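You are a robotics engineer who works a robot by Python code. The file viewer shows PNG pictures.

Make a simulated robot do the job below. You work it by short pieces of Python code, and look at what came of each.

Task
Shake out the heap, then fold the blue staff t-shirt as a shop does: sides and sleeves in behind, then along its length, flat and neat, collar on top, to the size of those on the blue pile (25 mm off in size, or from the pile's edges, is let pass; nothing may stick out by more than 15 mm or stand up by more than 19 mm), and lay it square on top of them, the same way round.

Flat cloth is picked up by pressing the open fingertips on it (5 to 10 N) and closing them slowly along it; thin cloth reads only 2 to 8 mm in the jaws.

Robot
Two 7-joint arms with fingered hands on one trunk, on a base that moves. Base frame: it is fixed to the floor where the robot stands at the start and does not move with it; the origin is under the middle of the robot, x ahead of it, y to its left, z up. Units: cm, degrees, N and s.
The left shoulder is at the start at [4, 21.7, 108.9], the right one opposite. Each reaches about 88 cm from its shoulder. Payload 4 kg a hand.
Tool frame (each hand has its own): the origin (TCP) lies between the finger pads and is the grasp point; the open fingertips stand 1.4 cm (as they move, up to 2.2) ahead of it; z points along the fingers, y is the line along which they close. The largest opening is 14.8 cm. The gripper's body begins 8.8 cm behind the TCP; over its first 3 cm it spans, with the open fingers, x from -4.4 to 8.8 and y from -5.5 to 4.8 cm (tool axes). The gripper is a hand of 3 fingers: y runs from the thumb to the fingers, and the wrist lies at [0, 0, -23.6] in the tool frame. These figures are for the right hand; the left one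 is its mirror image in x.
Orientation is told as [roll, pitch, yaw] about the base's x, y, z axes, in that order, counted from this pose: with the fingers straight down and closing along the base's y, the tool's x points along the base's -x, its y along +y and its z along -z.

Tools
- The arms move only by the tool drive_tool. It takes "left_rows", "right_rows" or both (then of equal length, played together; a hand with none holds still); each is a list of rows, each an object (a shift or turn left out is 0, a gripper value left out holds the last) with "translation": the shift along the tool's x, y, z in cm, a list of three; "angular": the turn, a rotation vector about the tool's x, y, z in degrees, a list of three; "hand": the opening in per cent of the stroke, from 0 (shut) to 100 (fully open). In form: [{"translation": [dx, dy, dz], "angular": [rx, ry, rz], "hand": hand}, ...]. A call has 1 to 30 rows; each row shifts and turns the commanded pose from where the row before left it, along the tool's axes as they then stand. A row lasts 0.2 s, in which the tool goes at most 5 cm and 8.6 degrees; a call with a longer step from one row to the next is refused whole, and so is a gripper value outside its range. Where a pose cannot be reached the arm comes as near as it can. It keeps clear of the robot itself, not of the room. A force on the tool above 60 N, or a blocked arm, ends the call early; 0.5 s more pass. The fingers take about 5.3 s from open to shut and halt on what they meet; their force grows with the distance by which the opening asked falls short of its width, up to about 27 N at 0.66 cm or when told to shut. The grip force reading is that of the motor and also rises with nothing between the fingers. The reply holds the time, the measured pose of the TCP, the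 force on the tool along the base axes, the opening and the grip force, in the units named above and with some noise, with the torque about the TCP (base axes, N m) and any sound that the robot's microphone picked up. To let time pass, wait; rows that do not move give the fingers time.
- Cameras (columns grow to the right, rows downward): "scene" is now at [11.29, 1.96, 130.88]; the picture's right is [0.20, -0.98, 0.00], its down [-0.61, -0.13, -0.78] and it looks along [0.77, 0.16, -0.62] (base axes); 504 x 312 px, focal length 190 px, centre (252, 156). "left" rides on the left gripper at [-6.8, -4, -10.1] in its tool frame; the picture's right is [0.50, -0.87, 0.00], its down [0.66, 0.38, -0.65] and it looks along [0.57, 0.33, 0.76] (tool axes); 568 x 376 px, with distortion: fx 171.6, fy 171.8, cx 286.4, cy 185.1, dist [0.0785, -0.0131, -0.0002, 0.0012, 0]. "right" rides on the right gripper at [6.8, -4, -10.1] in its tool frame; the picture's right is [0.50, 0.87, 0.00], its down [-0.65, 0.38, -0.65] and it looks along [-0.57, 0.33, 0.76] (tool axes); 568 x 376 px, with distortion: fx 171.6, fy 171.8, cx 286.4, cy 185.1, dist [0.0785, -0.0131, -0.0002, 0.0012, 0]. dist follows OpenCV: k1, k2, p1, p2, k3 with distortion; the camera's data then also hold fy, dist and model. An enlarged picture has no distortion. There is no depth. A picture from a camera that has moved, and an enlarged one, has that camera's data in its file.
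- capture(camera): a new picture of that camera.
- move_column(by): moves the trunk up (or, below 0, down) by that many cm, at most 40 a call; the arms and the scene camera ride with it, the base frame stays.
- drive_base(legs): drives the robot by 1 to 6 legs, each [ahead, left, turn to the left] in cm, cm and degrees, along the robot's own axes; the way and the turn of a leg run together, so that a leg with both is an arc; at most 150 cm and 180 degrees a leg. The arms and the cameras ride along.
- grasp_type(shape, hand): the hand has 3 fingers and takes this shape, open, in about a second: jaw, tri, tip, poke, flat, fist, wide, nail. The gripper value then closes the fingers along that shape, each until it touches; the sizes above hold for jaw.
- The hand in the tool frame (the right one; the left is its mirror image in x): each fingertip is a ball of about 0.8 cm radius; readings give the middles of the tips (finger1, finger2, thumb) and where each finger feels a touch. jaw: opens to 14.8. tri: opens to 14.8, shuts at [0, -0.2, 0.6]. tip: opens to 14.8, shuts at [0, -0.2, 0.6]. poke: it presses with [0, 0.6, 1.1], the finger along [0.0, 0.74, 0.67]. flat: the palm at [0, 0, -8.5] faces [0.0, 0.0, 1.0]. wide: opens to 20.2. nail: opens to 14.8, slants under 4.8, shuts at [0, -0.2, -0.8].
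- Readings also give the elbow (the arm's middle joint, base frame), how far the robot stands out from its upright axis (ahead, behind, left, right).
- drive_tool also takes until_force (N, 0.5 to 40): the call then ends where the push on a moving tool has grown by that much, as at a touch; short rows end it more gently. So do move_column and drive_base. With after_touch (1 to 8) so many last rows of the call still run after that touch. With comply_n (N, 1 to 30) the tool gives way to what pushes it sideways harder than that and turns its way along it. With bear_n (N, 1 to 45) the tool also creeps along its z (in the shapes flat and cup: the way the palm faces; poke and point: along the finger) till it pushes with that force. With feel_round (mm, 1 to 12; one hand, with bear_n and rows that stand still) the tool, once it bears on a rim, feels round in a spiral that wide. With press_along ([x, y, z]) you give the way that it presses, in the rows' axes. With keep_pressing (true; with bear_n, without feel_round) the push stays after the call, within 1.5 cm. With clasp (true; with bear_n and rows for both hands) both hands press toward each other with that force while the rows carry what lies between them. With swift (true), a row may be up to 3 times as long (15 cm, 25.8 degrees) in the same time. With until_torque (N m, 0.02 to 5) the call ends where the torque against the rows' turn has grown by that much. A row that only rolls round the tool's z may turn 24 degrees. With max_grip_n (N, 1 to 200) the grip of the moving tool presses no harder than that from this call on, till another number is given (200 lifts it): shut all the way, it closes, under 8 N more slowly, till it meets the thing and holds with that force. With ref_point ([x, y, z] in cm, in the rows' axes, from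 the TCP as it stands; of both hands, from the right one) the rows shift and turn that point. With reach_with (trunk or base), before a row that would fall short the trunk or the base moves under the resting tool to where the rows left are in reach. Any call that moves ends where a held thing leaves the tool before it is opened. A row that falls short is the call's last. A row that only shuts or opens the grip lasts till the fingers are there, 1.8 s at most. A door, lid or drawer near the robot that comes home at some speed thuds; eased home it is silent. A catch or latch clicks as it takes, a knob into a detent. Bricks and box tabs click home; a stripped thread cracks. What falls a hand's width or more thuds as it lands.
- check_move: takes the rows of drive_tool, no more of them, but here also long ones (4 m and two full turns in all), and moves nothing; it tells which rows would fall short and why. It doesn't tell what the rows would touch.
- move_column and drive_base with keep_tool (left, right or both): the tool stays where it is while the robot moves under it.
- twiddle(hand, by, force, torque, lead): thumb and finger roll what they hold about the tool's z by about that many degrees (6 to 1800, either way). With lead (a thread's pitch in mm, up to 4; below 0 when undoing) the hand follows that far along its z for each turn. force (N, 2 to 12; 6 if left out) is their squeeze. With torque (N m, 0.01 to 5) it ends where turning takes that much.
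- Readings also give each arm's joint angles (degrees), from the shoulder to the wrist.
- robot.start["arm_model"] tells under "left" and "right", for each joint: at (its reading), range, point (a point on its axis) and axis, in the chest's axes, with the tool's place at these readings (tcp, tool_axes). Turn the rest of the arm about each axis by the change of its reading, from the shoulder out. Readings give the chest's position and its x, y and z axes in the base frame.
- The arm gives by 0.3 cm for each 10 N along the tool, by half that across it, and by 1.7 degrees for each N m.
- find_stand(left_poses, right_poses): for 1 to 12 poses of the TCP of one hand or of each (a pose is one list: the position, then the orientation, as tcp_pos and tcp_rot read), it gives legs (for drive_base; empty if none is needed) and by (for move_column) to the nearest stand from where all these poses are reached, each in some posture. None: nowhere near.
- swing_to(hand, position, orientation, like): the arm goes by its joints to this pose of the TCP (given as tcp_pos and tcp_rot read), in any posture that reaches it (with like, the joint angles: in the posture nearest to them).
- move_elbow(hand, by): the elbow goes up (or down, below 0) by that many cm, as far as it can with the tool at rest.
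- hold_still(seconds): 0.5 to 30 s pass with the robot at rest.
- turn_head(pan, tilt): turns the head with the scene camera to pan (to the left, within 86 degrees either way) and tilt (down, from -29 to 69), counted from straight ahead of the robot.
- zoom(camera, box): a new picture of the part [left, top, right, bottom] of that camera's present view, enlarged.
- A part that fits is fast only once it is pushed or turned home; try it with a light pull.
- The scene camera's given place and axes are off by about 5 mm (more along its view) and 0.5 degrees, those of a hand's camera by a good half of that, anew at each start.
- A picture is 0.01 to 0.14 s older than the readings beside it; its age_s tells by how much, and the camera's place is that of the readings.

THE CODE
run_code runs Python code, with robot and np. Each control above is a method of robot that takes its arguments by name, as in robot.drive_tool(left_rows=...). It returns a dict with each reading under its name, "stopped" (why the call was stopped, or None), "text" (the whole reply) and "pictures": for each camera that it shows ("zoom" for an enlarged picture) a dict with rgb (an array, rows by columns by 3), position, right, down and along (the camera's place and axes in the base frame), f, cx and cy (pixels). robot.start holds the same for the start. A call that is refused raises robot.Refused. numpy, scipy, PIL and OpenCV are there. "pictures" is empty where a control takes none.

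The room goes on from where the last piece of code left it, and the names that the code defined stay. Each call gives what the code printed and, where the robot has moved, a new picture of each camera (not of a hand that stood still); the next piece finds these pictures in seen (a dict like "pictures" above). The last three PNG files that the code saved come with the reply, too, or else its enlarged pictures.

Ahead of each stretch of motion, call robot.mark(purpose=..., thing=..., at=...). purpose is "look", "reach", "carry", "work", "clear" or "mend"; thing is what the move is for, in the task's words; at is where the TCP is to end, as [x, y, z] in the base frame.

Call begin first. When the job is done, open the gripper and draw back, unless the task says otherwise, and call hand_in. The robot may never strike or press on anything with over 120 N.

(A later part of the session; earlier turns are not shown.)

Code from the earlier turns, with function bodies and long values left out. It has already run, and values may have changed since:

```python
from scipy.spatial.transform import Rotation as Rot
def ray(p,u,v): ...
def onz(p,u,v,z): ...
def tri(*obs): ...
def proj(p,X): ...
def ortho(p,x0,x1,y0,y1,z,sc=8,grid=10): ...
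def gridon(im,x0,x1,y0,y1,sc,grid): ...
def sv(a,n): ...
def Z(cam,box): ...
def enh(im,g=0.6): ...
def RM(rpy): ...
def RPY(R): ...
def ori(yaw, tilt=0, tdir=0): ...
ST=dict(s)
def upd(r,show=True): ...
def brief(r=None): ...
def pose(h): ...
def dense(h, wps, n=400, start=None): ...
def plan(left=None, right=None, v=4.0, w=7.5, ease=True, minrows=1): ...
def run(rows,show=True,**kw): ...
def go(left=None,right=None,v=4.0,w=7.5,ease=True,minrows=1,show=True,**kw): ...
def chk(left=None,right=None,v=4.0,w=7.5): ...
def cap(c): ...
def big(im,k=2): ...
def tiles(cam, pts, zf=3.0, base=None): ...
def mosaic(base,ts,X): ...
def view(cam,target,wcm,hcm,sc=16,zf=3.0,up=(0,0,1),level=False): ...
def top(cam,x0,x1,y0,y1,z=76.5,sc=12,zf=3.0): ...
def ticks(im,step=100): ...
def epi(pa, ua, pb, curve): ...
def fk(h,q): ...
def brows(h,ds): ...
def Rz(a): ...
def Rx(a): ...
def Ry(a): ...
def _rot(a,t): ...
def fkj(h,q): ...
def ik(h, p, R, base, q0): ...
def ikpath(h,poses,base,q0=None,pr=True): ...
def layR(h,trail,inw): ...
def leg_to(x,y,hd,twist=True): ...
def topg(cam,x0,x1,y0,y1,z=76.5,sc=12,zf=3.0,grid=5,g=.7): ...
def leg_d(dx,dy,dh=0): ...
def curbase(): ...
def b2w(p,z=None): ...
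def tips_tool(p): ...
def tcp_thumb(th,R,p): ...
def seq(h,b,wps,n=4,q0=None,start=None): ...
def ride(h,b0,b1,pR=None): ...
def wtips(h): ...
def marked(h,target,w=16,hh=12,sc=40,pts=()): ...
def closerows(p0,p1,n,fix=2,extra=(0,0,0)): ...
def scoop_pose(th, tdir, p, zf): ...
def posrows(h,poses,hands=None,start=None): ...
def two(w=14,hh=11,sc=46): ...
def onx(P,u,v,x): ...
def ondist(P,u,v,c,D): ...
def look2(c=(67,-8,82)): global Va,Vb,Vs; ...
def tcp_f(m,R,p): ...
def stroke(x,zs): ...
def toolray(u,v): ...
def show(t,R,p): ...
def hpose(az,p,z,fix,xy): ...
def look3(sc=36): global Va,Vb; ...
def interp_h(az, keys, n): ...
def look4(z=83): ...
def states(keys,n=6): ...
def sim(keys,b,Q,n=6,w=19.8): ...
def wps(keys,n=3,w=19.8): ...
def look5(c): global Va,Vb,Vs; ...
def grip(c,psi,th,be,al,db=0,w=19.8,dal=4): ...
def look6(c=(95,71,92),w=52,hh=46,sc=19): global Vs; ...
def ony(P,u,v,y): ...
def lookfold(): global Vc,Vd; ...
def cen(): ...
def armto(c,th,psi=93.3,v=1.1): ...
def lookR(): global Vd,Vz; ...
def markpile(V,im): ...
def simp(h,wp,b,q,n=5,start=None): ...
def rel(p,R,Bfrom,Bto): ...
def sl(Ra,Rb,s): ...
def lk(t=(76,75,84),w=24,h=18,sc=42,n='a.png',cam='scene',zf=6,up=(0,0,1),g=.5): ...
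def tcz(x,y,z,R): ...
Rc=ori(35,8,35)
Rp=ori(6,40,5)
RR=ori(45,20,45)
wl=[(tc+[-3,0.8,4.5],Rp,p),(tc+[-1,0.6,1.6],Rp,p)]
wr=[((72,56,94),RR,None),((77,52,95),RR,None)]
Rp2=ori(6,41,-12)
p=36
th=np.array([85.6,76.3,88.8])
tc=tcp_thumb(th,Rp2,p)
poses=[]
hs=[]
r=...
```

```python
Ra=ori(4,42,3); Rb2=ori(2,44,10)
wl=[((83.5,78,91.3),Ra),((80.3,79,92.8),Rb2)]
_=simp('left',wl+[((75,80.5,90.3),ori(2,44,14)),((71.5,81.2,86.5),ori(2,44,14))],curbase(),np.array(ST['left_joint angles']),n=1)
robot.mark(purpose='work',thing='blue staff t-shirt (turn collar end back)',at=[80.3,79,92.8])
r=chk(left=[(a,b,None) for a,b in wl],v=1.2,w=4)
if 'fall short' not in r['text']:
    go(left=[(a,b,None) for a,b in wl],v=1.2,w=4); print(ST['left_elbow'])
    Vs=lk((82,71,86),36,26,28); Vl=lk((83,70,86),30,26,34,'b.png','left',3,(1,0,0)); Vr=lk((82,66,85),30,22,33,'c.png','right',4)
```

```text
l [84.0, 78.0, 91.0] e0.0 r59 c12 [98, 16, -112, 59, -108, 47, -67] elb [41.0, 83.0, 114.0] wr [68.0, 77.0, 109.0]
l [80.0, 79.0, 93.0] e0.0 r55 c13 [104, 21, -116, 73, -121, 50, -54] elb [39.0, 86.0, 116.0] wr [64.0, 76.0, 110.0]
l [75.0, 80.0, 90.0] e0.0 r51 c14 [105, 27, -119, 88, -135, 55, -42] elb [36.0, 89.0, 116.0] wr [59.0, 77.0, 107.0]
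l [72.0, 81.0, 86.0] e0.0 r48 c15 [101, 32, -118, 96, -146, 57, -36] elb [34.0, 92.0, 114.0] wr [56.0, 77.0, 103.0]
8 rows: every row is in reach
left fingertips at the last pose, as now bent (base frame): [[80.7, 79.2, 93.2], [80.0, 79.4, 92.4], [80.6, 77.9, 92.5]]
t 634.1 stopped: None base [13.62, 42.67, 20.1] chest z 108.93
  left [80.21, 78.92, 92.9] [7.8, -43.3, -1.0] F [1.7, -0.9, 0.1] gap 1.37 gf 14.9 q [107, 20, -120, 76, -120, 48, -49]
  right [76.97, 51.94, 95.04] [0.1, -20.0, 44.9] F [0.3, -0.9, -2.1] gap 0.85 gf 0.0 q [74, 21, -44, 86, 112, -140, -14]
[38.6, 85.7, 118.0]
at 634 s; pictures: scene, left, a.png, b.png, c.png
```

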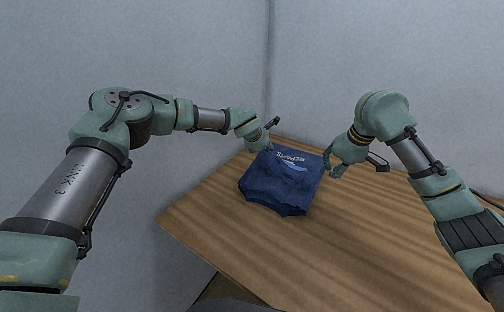

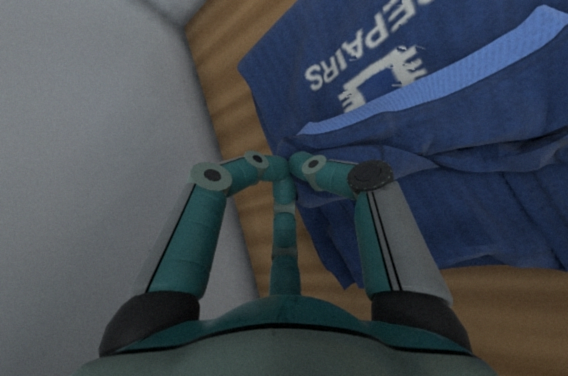

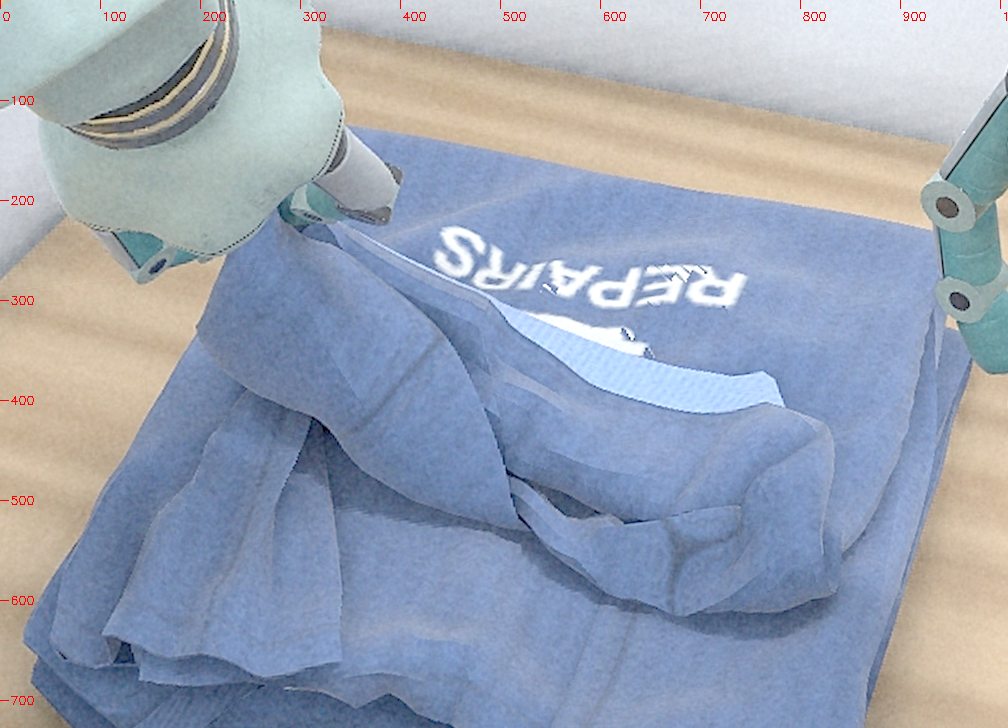

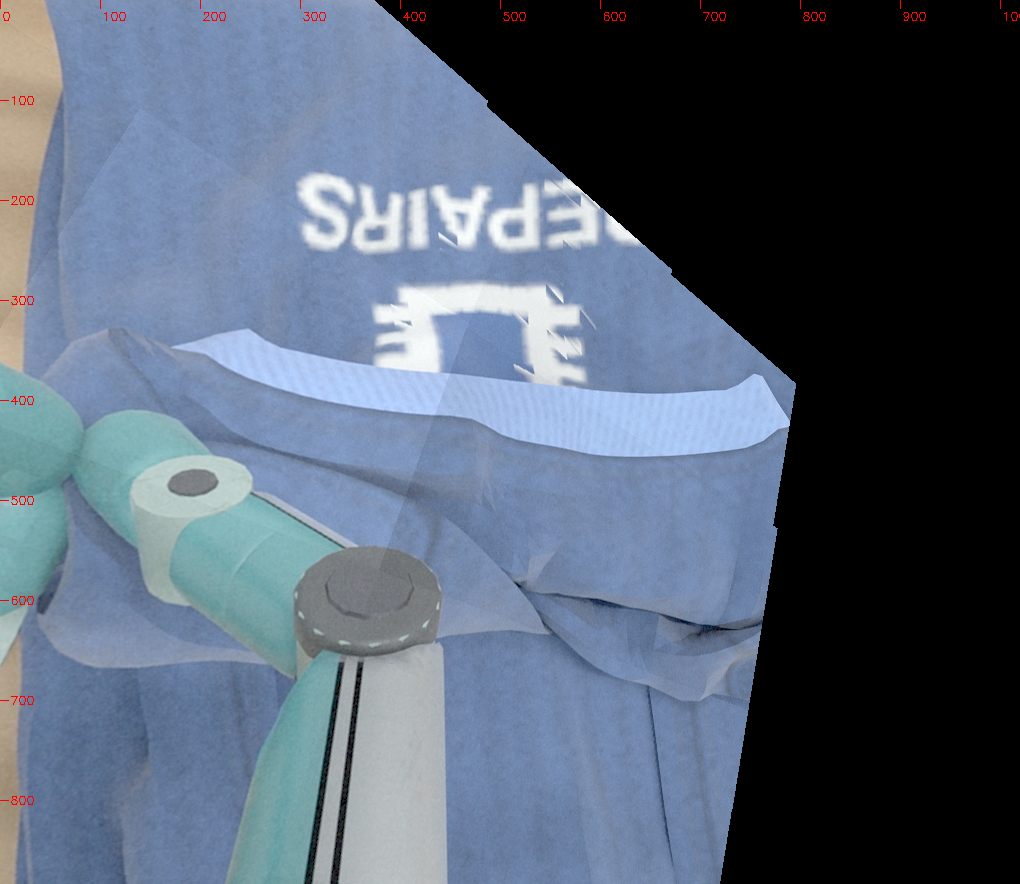

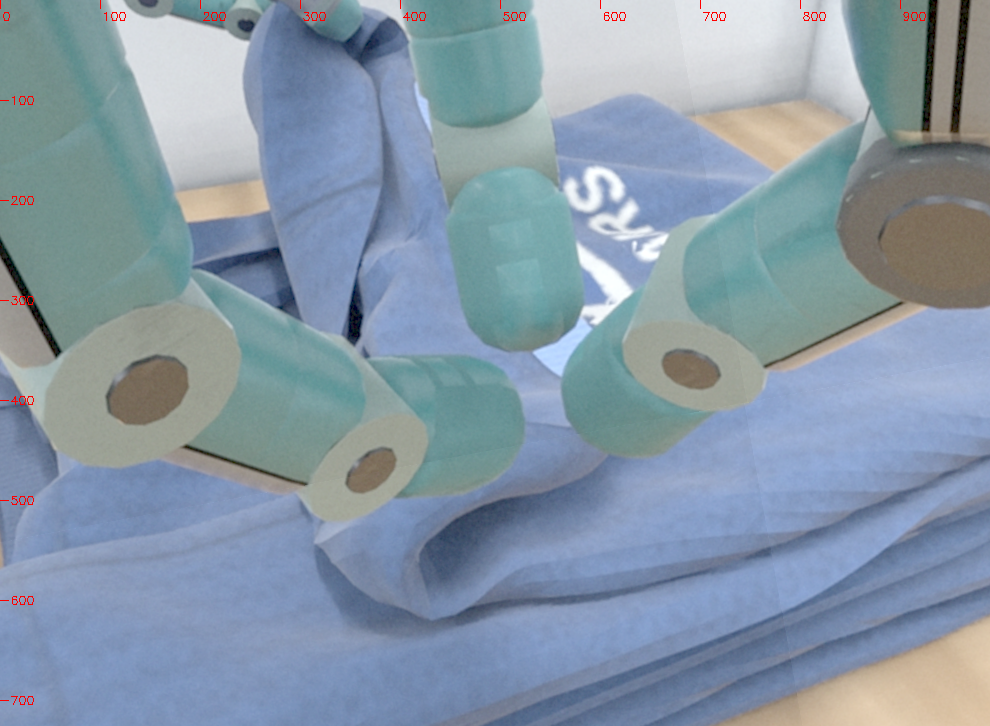

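```python
RR=ori(5,42,75); p=32
tc=tcp_thumb([80.3,53.8,86.0],RR,p); print(np.round(tc+tips_tool(p)@RR.T,1))
wr=[(tc,RR,p)]
r=chk(right=wr,v=2.5)
if 'fall short' not in r['text']:
    robot.mark(purpose='reach',thing='blue staff t-shirt (right shoulder)',at=[80.5,59.5,85.8])
    go(right=wr,v=2.5)
    Vs=lk((80,61,85),20,15,50); Vl=lk((80,61,85),18,16,50,'b.png','left',5,(1,0,0)); Vr=lk((80,60,84.5),18,13,55,'c.png','right',3)
```

```text
[[76.9 57.4 88.4]
 [82.3 57.4 89.6]
 [80.3 53.8 86. ]]
9 rows: every row is in reach
right fingertips at the last pose, as now bent (base frame): [[78.8, 56.7, 88.1], [80.8, 56.7, 88.6], [80.0, 55.3, 87.2]]
t 636.7 stopped: None base [13.62, 42.67, 20.1] chest z 109.01
  left [80.21, 78.92, 92.9] [7.9, -43.3, -1.0] F [1.6, -1.0, 0.0] gap 1.37 gf 14.9 q [107, 20, -120, 76, -120, 48, -49]
  right [79.72, 55.82, 88.34] [40.2, -13.2, 0.1] F [0.1, -2.2, -0.7] gap 4.66 gf 0.0 q [55, 17, -22, 82, 92, -109, -9]
at 637 s; pictures: scene, right, a.png, b.png, c.png
```

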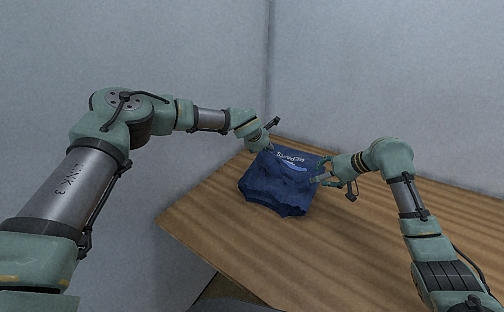

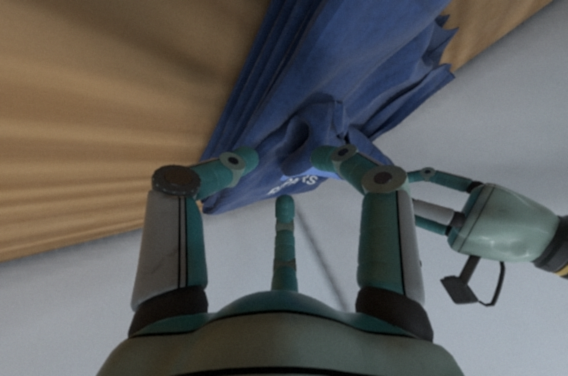

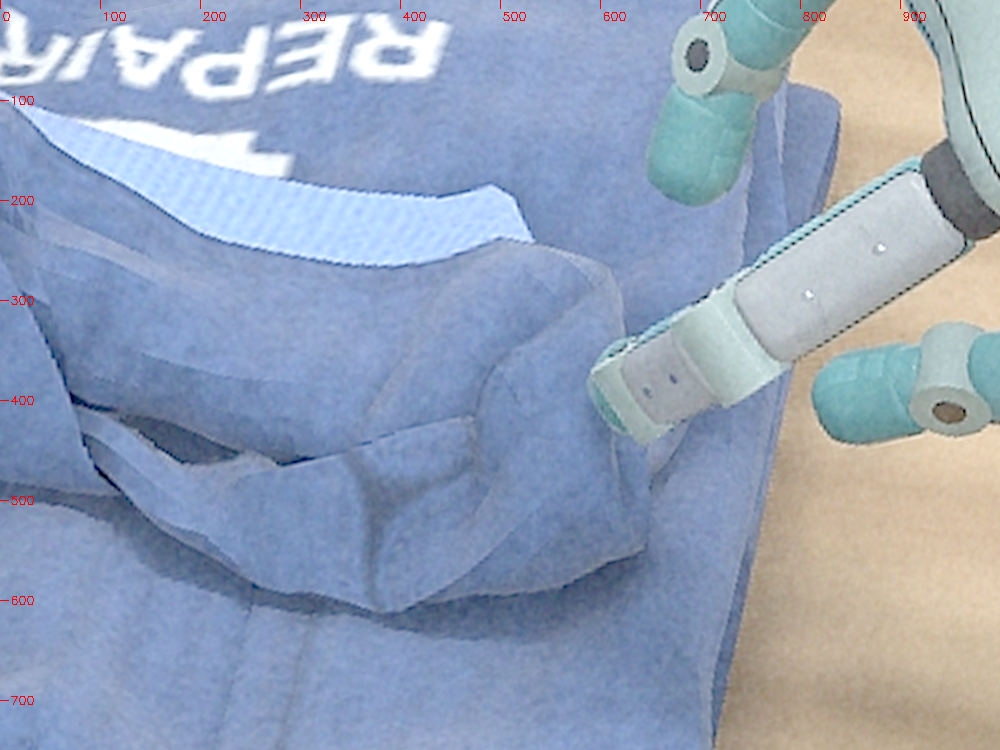

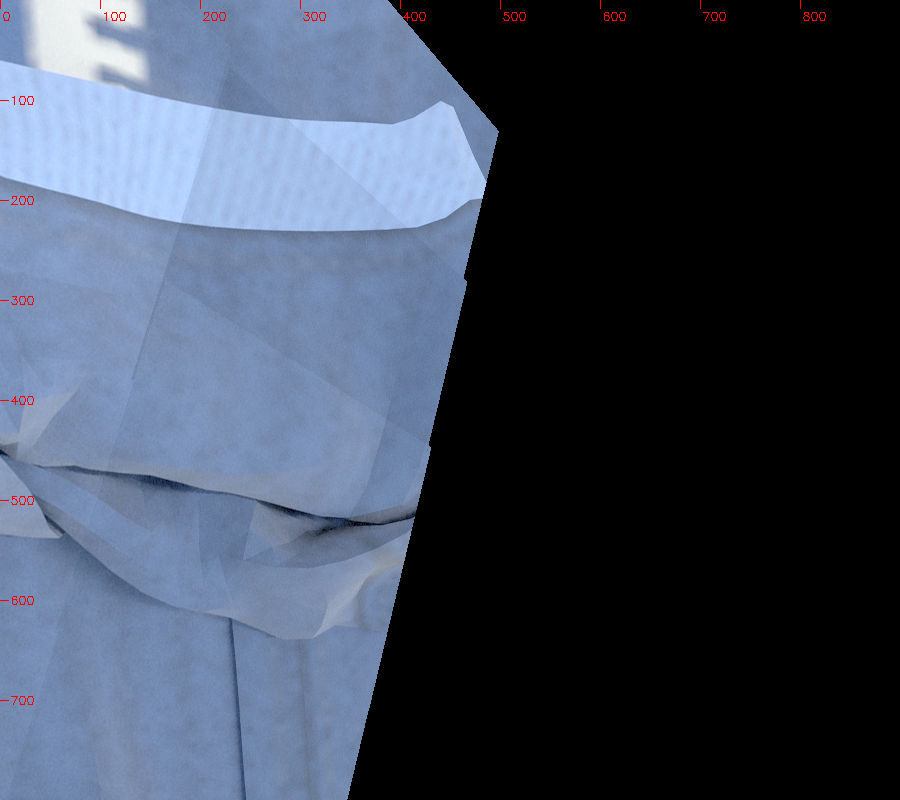

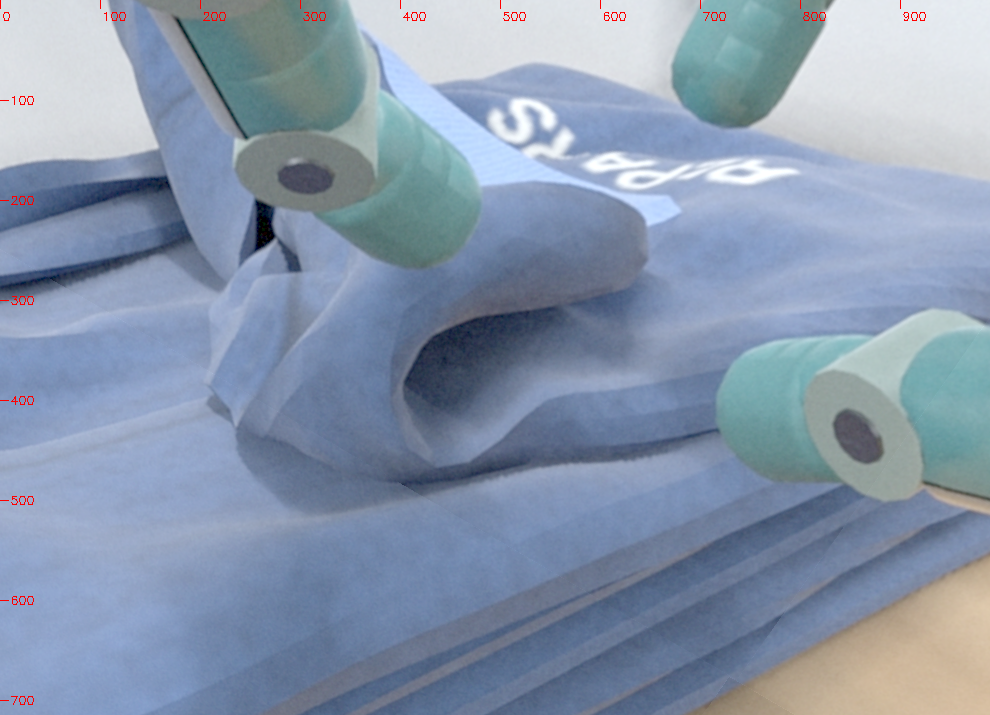

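```python
print(tri((Vs,490,184),(Vl,443,101),(Vr,668,195)))
print(tri((Vs,535,242),(Vr,648,224)))
print('sh',tri((Vs,610,275),(Vr,645,262)),tri((Vs,615,285),(Vr,630,285)))
print('loop bottom',tri((Vs,645,548),(Vr,432,462)))
print('fold',tri((Vs,392,612),(Vl,300,637),(Vr,240,428)))
for y in (58.5,59,59.5):
    print(y,[np.round(ony(Vr,u,v,y),1).tolist() for u,v in ((630,288),(540,308),(450,325),(402,380),(432,462),(540,405),(650,380))])
print(np.round(wtips('right'),1))
```

```text
(array([85.44, 62.13, 86.12]), [0.46, 0.25, 0.22])
(array([83.89, 60.98, 85.88]), [0.36, 0.36])
sh (array([82.63, 59.25, 85.99]), [0.13, 0.13]) (array([82.35, 59.14, 85.76]), [0.04, 0.04])
loop bottom (array([77.21, 57.52, 84.01]), [0.4, 0.4])
fold (array([75.52, 62.64, 82.59]), [0.5, 0.56, 0.52])
58.5 [[81.8, 58.5, 86.0], [80.0, 58.5, 86.0], [78.3, 58.5, 86.0], [77.5, 58.5, 85.3], [77.9, 58.5, 83.7], [80.0, 58.5, 84.2], [82.4, 58.5, 84.1]]
59 [[82.2, 59.0, 85.7], [80.3, 59.0, 85.7], [78.6, 59.0, 85.8], [77.7, 59.0, 85.0], [78.2, 59.0, 83.4], [80.3, 59.0, 83.9], [82.8, 59.0, 83.8]]
59.5 [[82.6, 59.5, 85.5], [80.6, 59.5, 85.5], [78.8, 59.5, 85.6], [77.9, 59.5, 84.8], [78.4, 59.5, 83.0], [80.7, 59.5, 83.6], [83.3, 59.5, 83.4]]
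[[76.9 57.4 88.3]
 [82.2 57.4 89.5]
 [80.2 53.8 86. ]]
at 637 s; pictures: none, as the robot has not moved
```

```python
RR=ori(5,40,75); p=55
def thp(x,y,z,R=None,pp=None): return tcp_thumb([x,y,z],RR if R is None else R,p if pp is None else pp)
print(np.round(thp(81.5,61.3,85.0)+tips_tool(p)@RR.T,1))
wr=[(thp(81.2,56.0,85.2),RR,p),(thp(81.3,58.5,85.0),RR,p),(thp(81.5,61.2,85.0),RR,p)]
r=chk(right=wr,v=1.0)
go(right=wr[:1],v=0.8,minrows=6,show=False); go(right=wr[1:],v=0.9)
print(np.round(wtips('right'),1))
Vs=lk((80,63,85),24,18,42); Vr=lk((80,61,84.5),18,13,55,'c.png','right',3)
```

```text
[[76.3 67.  88.5]
 [84.6 67.1 90.3]
 [81.5 61.3 85. ]]
11 rows: every row is in reach
right fingertips at the last pose, as now bent (base frame): [[77.9, 66.3, 88.4], [83.2, 66.3, 89.6], [81.3, 62.6, 86.1]]
t 640.9 stopped: None base [13.62, 42.67, 20.1] chest z 109.01
  left [80.19, 78.96, 92.9] [7.8, -43.3, -1.0] F [1.6, -0.9, -0.1] gap 1.37 gf 15.2 q [107, 20, -120, 76, -120, 48, -49]
  right [80.76, 64.63, 88.42] [38.0, -12.4, 0.8] F [0.7, -2.4, -0.7] gap 8.06 gf 0.1 q [63, 6, -27, 65, 82, -103, -14]
[[76.5 66.8 88.5]
 [84.6 66.9 90.3]
 [81.6 61.1 85. ]]
at 641 s; pictures: scene, right, a.png, c.png
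```

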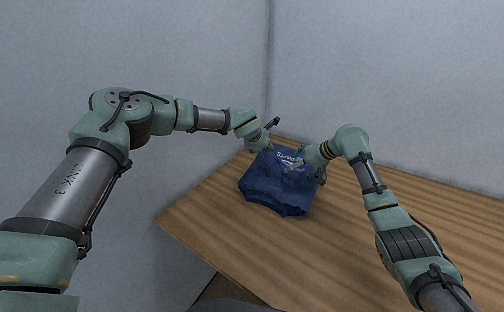

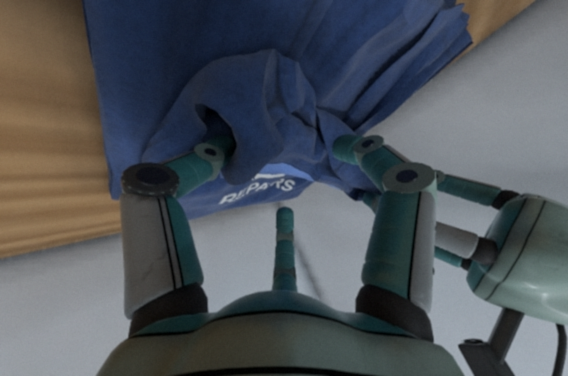

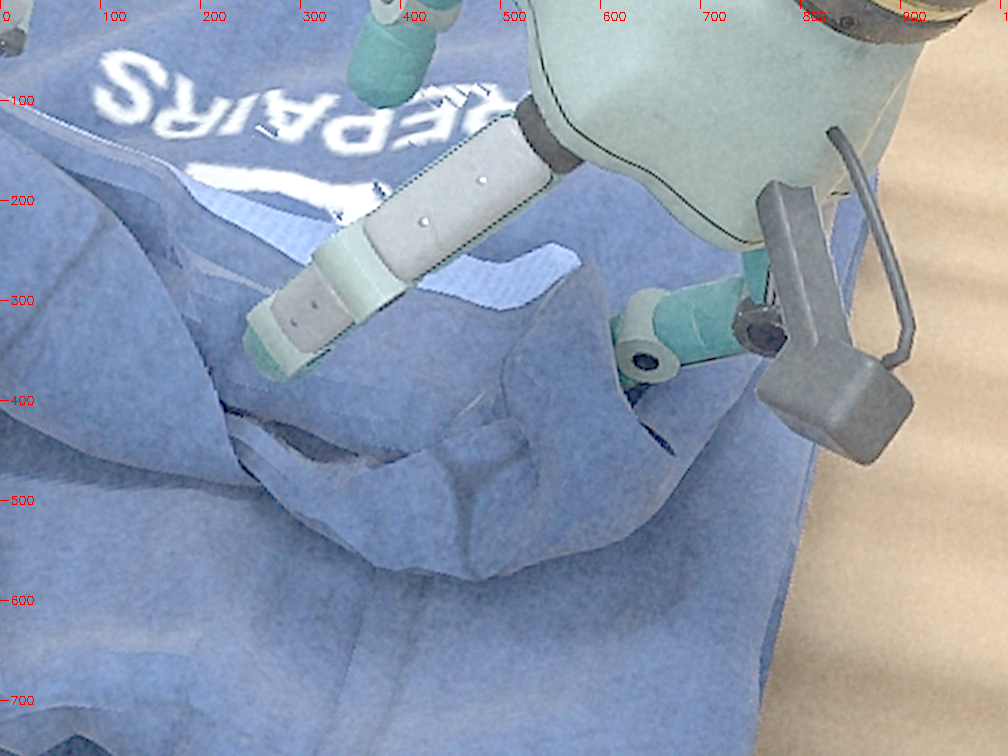

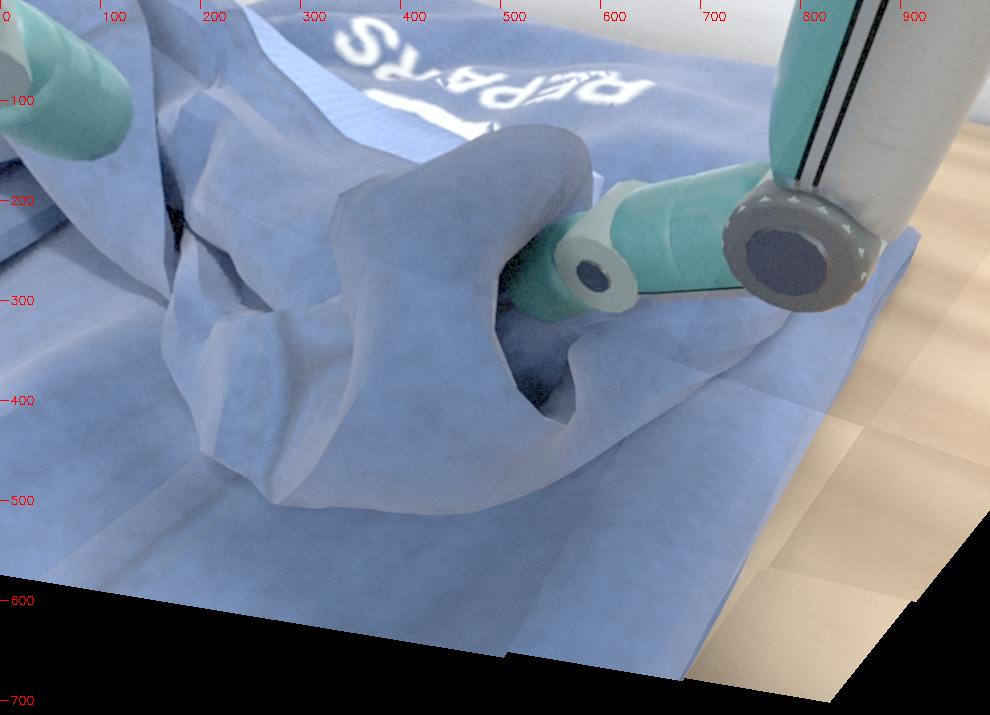

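```python
th0=wtips('right')[2]; poses=[];hs=[]
for s in np.linspace(0,1,15)[1:]:
    pp=55*(1-s); poses.append((tcp_thumb(th0+np.array([-0.2*s,-0.1*s,1.3*s]),RR,pp),RR)); hs.append(pp)
r=robot.drive_tool(right_rows=posrows('right',poses,hs)+[{},{},{}],max_grip_n=15); upd(r)
Vs=lk((80,63,85),24,18,42); Vr=lk((80,61,85.5),18,13,55,'c.png','right',3)
```

```text
t 645.1 stopped: None base [13.62, 42.67, 20.1] chest z 108.98
  left [80.2, 78.94, 92.9] [7.8, -43.3, -1.0] F [1.5, -1.3, -0.3] gap 1.37 gf 15.0 q [107, 20, -120, 76, -120, 48, -49]
  right [81.15, 61.25, 87.19] [38.3, -12.8, 0.2] F [-0.2, -2.5, -0.5] gap 0.0 gf 14.8 q [60, 10, -25, 70, 84, -104, -14]
at 651 s; pictures: scene, right, a.png, c.png
```

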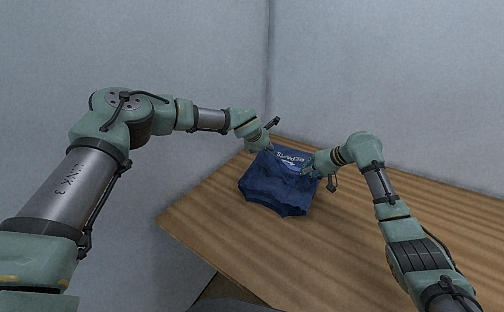

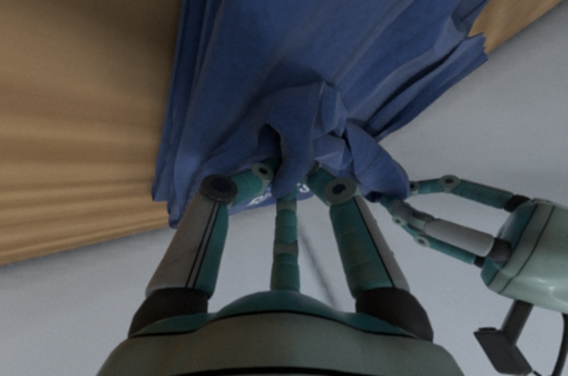

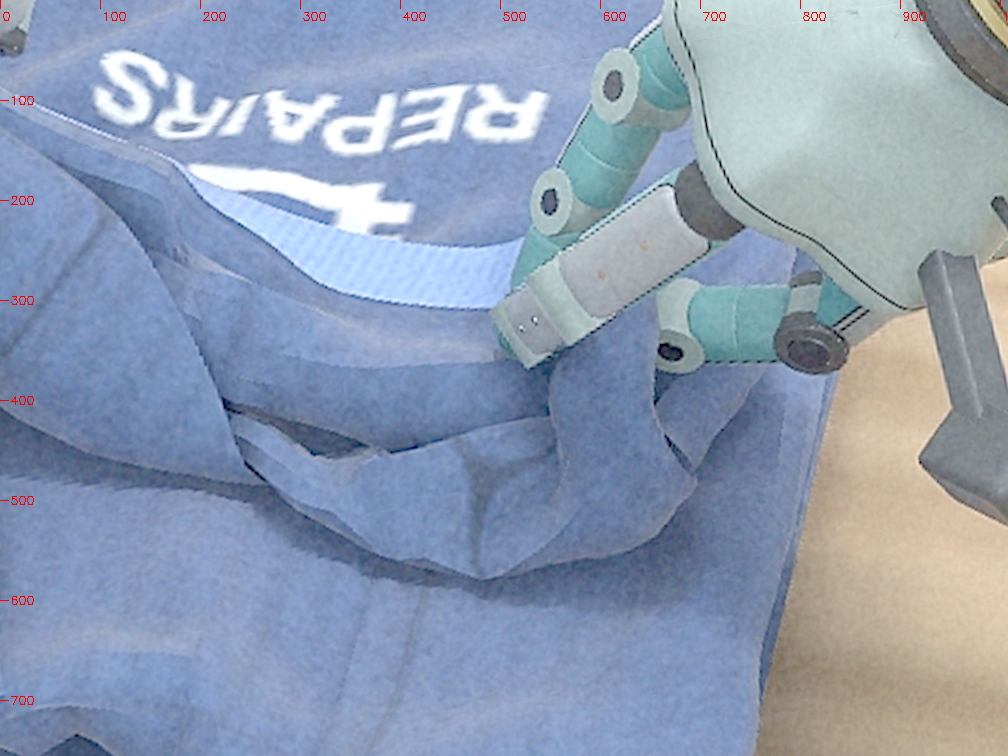

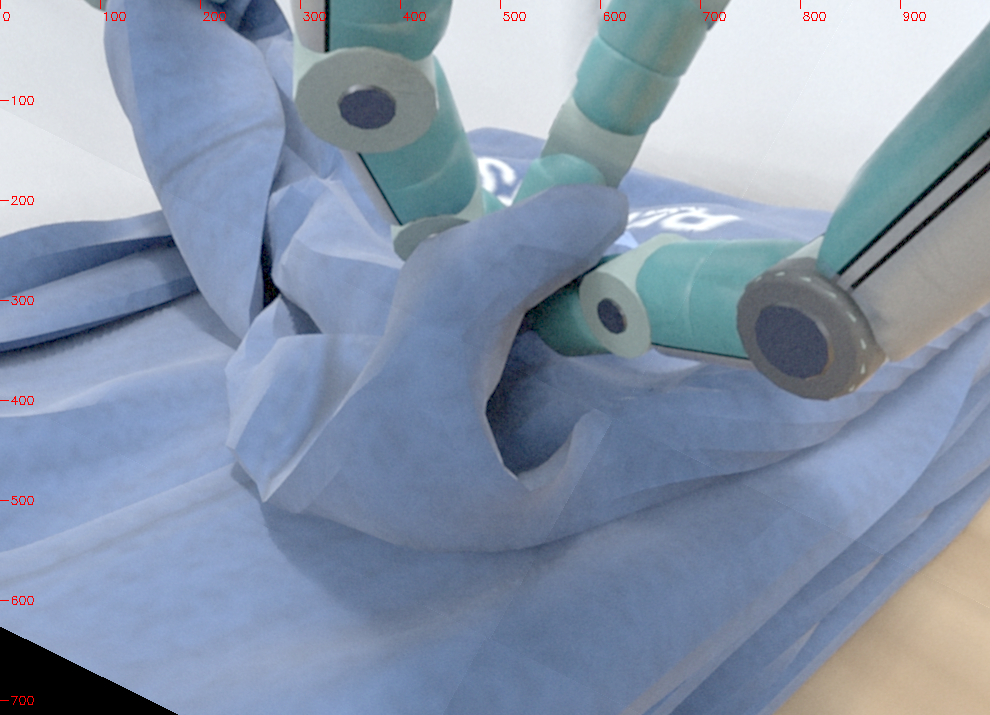

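```python
def Ry(a): return Rot.from_rotvec([0,np.radians(a),0]).as_matrix()
Rl0=pose('left')[1]; Rr0=pose('right')[1]
L=[((79,79.5,92.8),ori(2,45,13)),((77,80.1,91.8),ori(4,46,17)),((74.3,80.7,89.6),ori(6,46,22)),((72,81.1,86.8),ori(8,44,27))]
Rw=[((80.2,60.3,89.6),Ry(-15)@Rr0),((77.8,59.6,90.6),Ry(-32)@Rr0),((75,59.2,89.6),Ry(-47)@Rr0),((73,58.9,87.4),Ry(-52)@Rr0)]
_=simp('left',L,curbase(),np.array(ST['left_joint angles']),n=1)
_=simp('right',Rw,curbase(),np.array(ST['right_joint angles']),n=1)
for pz,R in Rw: print(np.round(np.array(pz)+R@[9.5,-5.5,-12],1))
wl=[(a,b,None) for a,b in L]; wr=[(a,b,None) for a,b in Rw]
r=chk(left=wl,right=wr,v=1.1,w=5)
if 'fall short' not in r['text']:
    robot.mark(purpose='work',thing='blue staff t-shirt (turn collar end back)',at=[73,58.9,87.4])
    go(left=wl[:3],right=wr[:3],v=1.1,w=5); print(ST['left_elbow'],ST['right_elbow'])
    Vs=lk((80,70,86),36,26,28); Vl=lk((80,72,86),32,28,32,'b.png','left',3,(1,0,0)); Vr=lk((77,63,86),26,20,38,'c.png','right',3)
```

```text
l [79.0, 80.0, 93.0] e0.0 r54 c13 [106, 22, -119, 78, -126, 51, -47] elb [38.0, 86.0, 117.0] wr [63.0, 76.0, 109.0]
l [77.0, 80.0, 92.0] e0.0 r52 c13 [106, 24, -119, 85, -136, 56, -40] elb [37.0, 87.0, 117.0] wr [61.0, 75.0, 108.0]
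l [74.0, 81.0, 90.0] e0.0 r50 c14 [105, 25, -121, 91, -144, 62, -34] elb [37.0, 88.0, 116.0] wr [59.0, 74.0, 106.0]
l [72.0, 81.0, 87.0] e0.0 r49 c14 [103, 26, -122, 94, -147, 68, -32] elb [37.0, 88.0, 115.0] wr [57.0, 74.0, 104.0]
r [80.0, 60.0, 90.0] e0.0 r52 c5 [55, 13, -28, 85, 73, -99, -15] elb [56.0, 28.0, 91.0] wr [72.0, 46.0, 106.0]
r [78.0, 60.0, 91.0] e0.0 r46 c5 [47, 16, -31, 102, 58, -92, -17] elb [54.0, 25.0, 87.0] wr [65.0, 45.0, 104.0]
r [75.0, 59.0, 90.0] e0.0 r41 c5 [38, 17, -35, 113, 38, -82, -22] elb [50.0, 23.0, 83.0] wr [59.0, 45.0, 99.0]
r [73.0, 59.0, 87.0] e0.0 r40 c5 [32, 18, -37, 116, 28, -76, -24] elb [48.0, 22.0, 81.0] wr [56.0, 44.0, 95.0]
[69.  48.5 90.5]
[66.9 47.8 88.2]
[65.1 47.4 84.4]
[63.5 47.1 81.4]
15 rows: every row is in reach
left fingertips at the last pose, as now bent (base frame): [[72.4, 81.4, 87.1], [71.7, 81.6, 86.4], [72.6, 80.1, 86.2]]
right fingertips at the last pose, as now bent (base frame): [[73.0, 59.7, 86.8], [73.5, 59.7, 87.6], [74.1, 58.6, 86.9]]
t 658.2 stopped: stopped in row 11 (right hand): the arm was blocked (forearm on something outside); the commanded pose is now the measured one base [13.62, 42.67, 20.0] chest z 108.99
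  left [76.01, 80.26, 91.03] [14.1, -44.3, -0.7] F [0.7, -1.2, 0.4] gap 1.37 gf 15.0 q [109, 23, -125, 89, -138, 56, -33]
  right [76.77, 59.36, 90.71] [38.1, -50.9, 0.3] F [-0.5, -3.2, -1.9] gap 0.0 gf 15.2 q [43, 15, -29, 109, 51, -92, -20]
[37.2, 87.2, 118.7] [52.2, 25.7, 84.6]
at 663 s; pictures: scene, right, left, a.png, b.png, c.png
```

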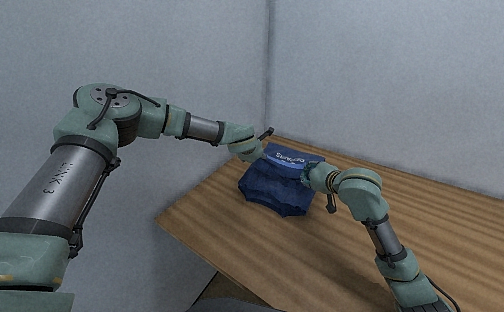

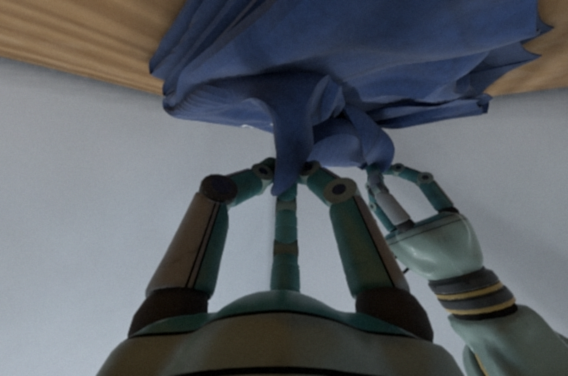

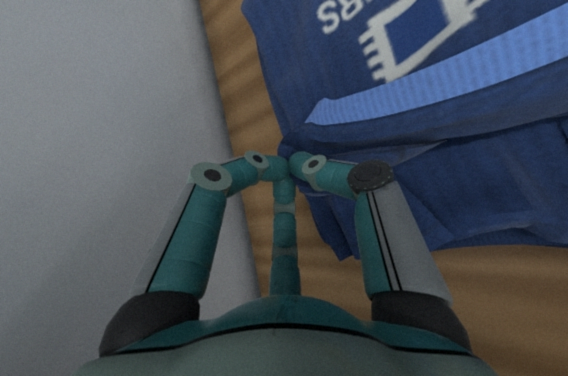

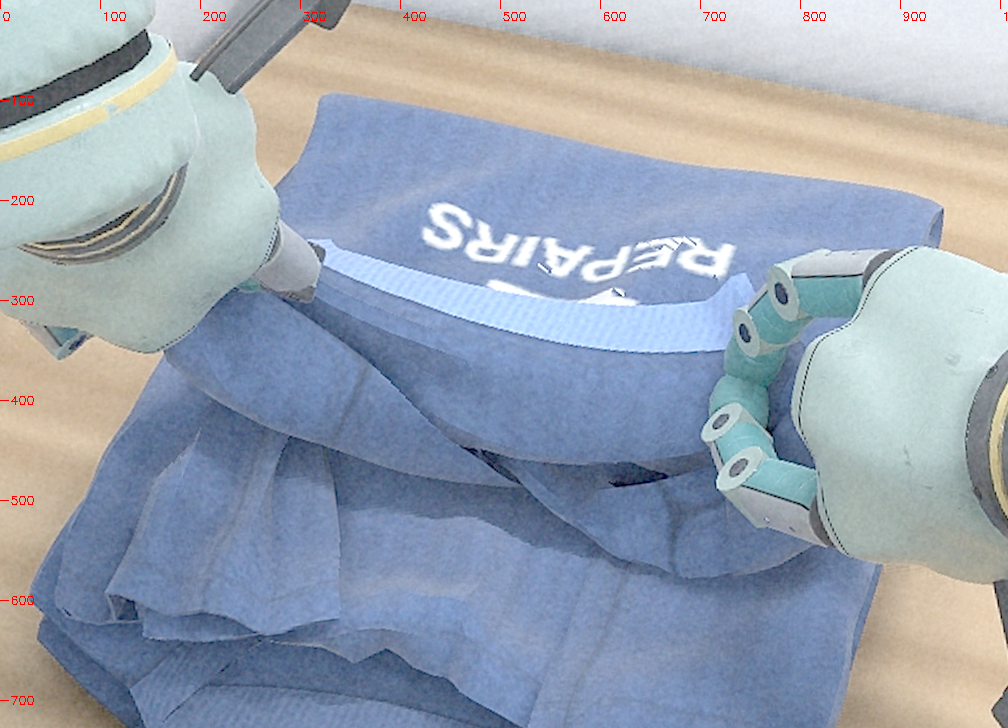

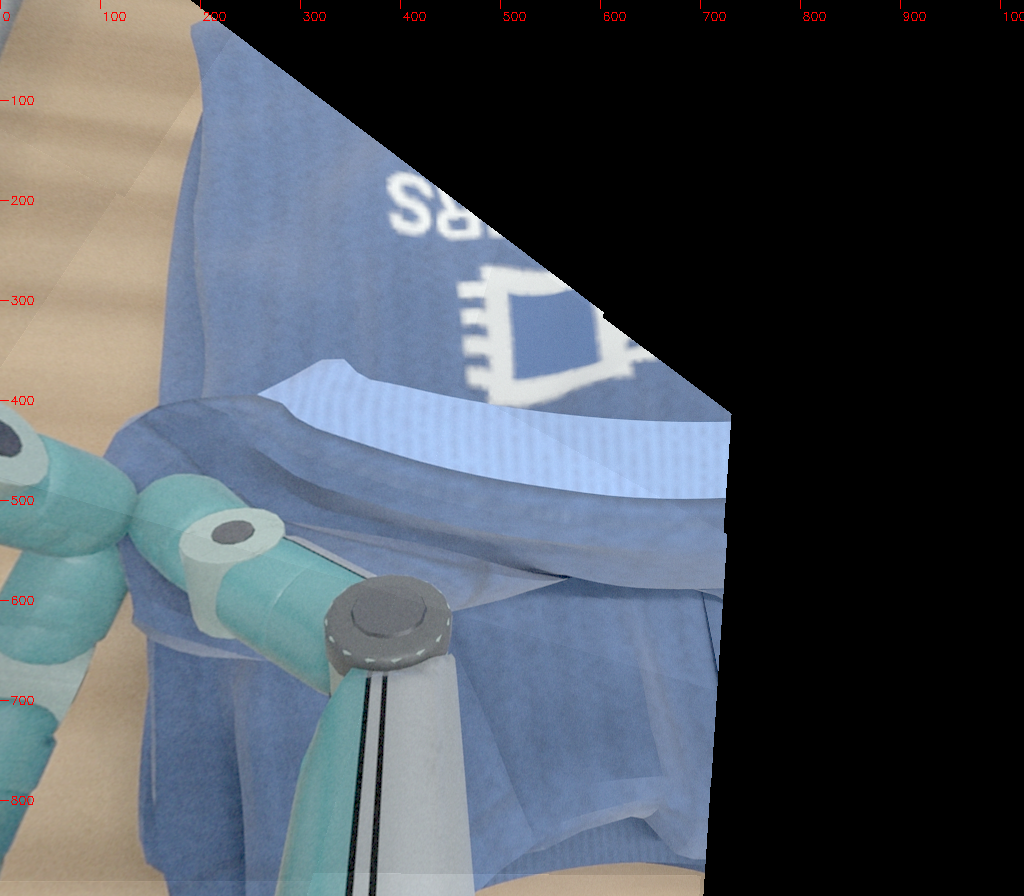

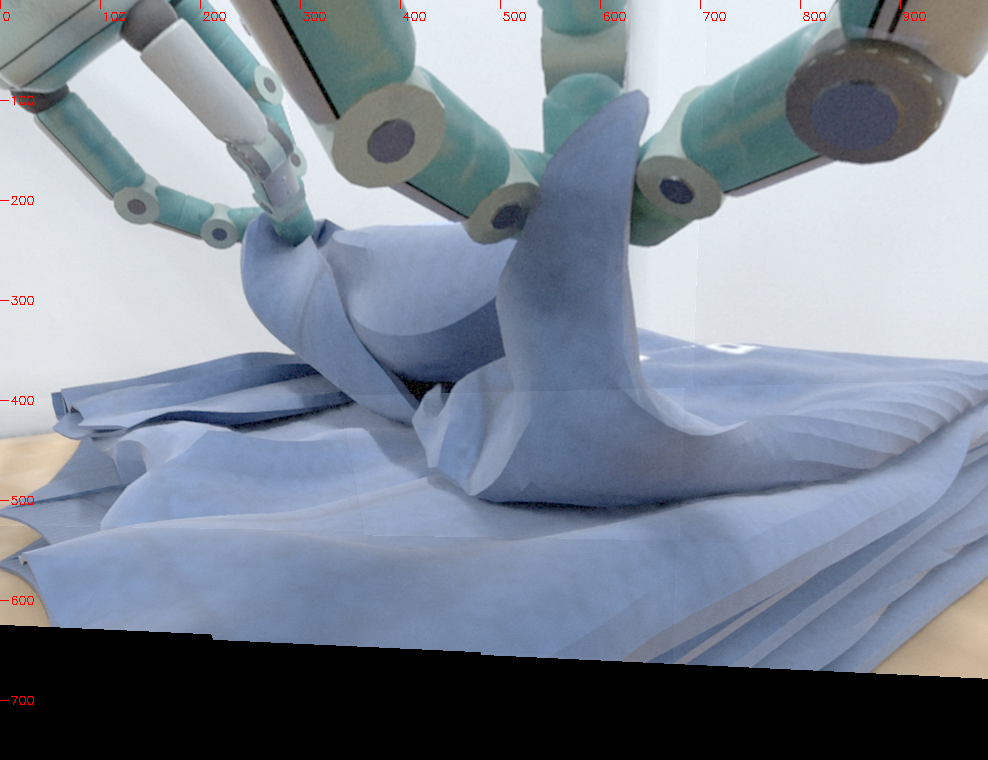

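```python
robot.mark(purpose='mend',thing='right elbow off the table',at=pose('right')[0].round(1).tolist())
r=robot.move_elbow(hand='right',by=16); upd(r); print(r['text'][:300]); print(ST['right_elbow'],ST['stands out'])
_=simp('right',Rw[2:],curbase(),np.array(ST['right_joint angles']),n=2)
```

```text
t 664.8 stopped: None base [13.62, 42.67, 20.1] chest z 108.91
  left [76.09, 80.23, 91.1] [14.1, -44.3, -0.8] F [0.7, -1.1, 0.1] gap 1.37 gf 14.9 q [109, 23, -125, 89, -138, 56, -33]
  right [76.83, 59.36, 90.68] [38.3, -50.8, 0.2] F [-0.4, -1.7, -3.0] gap 0.0 gf 14.8 q [74, 36, -79, 109, 47, -66, 14]
time: 664.8
left_tcp_pos: [76.09, 80.23, 91.1]
left_tcp_rot: [14.1, -44.3, -0.8]
left_force: [0.7, -1.1, 0.1]
left_wrist_torque: [0.13, 0.1, 0.1]
left_finger_gap: 1.37
left_finger_force: 14.9
left_shape: jaw
left_fingertips: [[-0.51, 0.26, 0.04], [0.51, 0.45, 0.17], [-0.02, -1.12, 0.36]]
left_joint 
[59.9, 16.8, 100.7] [74.0, 28.0, 41.0, 47.0]
r [76.0, 59.0, 90.0] e0.0 r42 c12 [70, 35, -79, 110, 40, -67, 15] elb [59.0, 17.0, 99.0] wr [61.0, 45.0, 101.0]
r [75.0, 59.0, 90.0] e0.0 r41 c12 [67, 34, -78, 113, 33, -70, 17] elb [59.0, 17.0, 97.0] wr [59.0, 45.0, 99.0]
r [74.0, 59.0, 88.0] e0.0 r41 c11 [64, 34, -78, 114, 27, -71, 17] elb [58.0, 17.0, 95.0] wr [58.0, 44.0, 97.0]
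r [73.0, 59.0, 87.0] e0.0 r40 c11 [60, 34, -78, 116, 22, -72, 18] elb [57.0, 16.0, 94.0] wr [56.0, 44.0, 95.0]
at 665 s; pictures: scene
```

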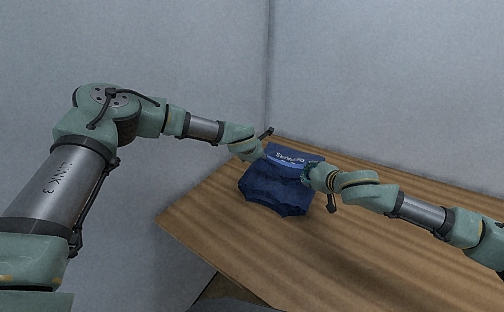

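```python
def safe(h,wp,n=2,b=None,pr=False):
    b=curbase() if b is None else b; q=np.array(ST[h+'_joint angles']); p0,R0_=pose(h); zmin=1e9;ymax=-1e9;rmax=0;cz=1e9
    for w_ in wp:
        p1=p0 if w_[0] is None else np.array(w_[0],float); R1=R0_ if w_[1] is None else w_[1]
        for s in np.linspace(0,1,n+1)[1:]:
            p=p0+(p1-p0)*s; R=sl(R0_,R1,s)
            q,e,d,cl=ik(h,p,R,b,q); _,_,P=fk(h,q); Wp=(Rz(b[2])@(P+[0.5,0,0]).T).T+[b[0],b[1],b[3]]
            zmin=min(zmin,Wp[3][2],Wp[5][2]); ymax=max(ymax,Wp[3][1],Wp[5][1]); rmax=max(rmax,d)
            cz=min(cz,(p+R@[9.5 if h=='right' else -9.5,-5.5,-12])[2])
        p0,R0_=p1,R1
    ok=zmin>89 and ymax<90.6 and cz>80.3
    print(h,'elbow/wrist zmin %.1f ymax %.1f r %.1f cam z %.1f'%(zmin,ymax,rmax,cz),'OK' if ok else 'UNSAFE'); return ok
def mv(left=None,right=None,v=2.0,w=6,force=False,**kw):
    ok=all([safe(h,x) for h,x in(('left',left),('right',right)) if x is not None])
    r=chk(left=left,right=right,v=v,w=w)
    if 'fall short' in r['text'] or not(ok or force): raise RuntimeError('not moved')
    r=go(left=left,right=right,v=v,w=w,**kw); print(ST['left_elbow'],ST['right_elbow']); return r
robot.mark(purpose='work',thing='blue staff t-shirt (turn collar end back)',at=[73,58.7,87.6])
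mv(left=[((74.3,80.9,89.4),ori(6,48,22),None),((72.3,81.4,87.0),ori(8,50,27),None)],
   right=[((75,58.9,89.6),Ry(-47)@Rr0,None),((73,58.6,87.6),Ry(-52)@Rr0,None)],v=0.9,w=5)
Vs=lk((78,70,85),36,26,28); Vl=lk((78,72,85),32,28,32,'b.png','left',3,(1,0,0)); Vr=lk((75,63,85),26,20,38,'c.png','right',3)
```

```text
left elbow/wrist zmin 102.1 ymax 88.8 r 50.2 cam z 100.2 OK
right elbow/wrist zmin 94.0 ymax 44.5 r 42.3 cam z 81.6 OK
8 rows: every row is in reach
left fingertips at the last pose, as now bent (base frame): [[72.7, 81.7, 87.4], [72.0, 82.0, 86.6], [72.9, 80.5, 86.5]]
right fingertips at the last pose, as now bent (base frame): [[73.0, 59.6, 86.9], [73.5, 59.4, 87.8], [74.1, 58.3, 87.1]]
t 668.4 stopped: None base [13.62, 42.67, 20.1] chest z 108.91
  left [72.27, 81.36, 86.99] [21.2, -46.5, -1.3] F [1.4, -3.2, 1.8] gap 1.35 gf 15.2 q [107, 24, -129, 99, -157, 67, -19]
  right [72.94, 58.6, 87.61] [38.2, -64.9, 0.3] F [0.5, -0.5, -2.3] gap 0.0 gf 15.8 q [62, 36, -79, 118, 22, -73, 20]
[37.1, 88.0, 117.0] [57.6, 15.9, 94.5]
at 671 s; pictures: scene, right, left, a.png, b.png, c.png
```

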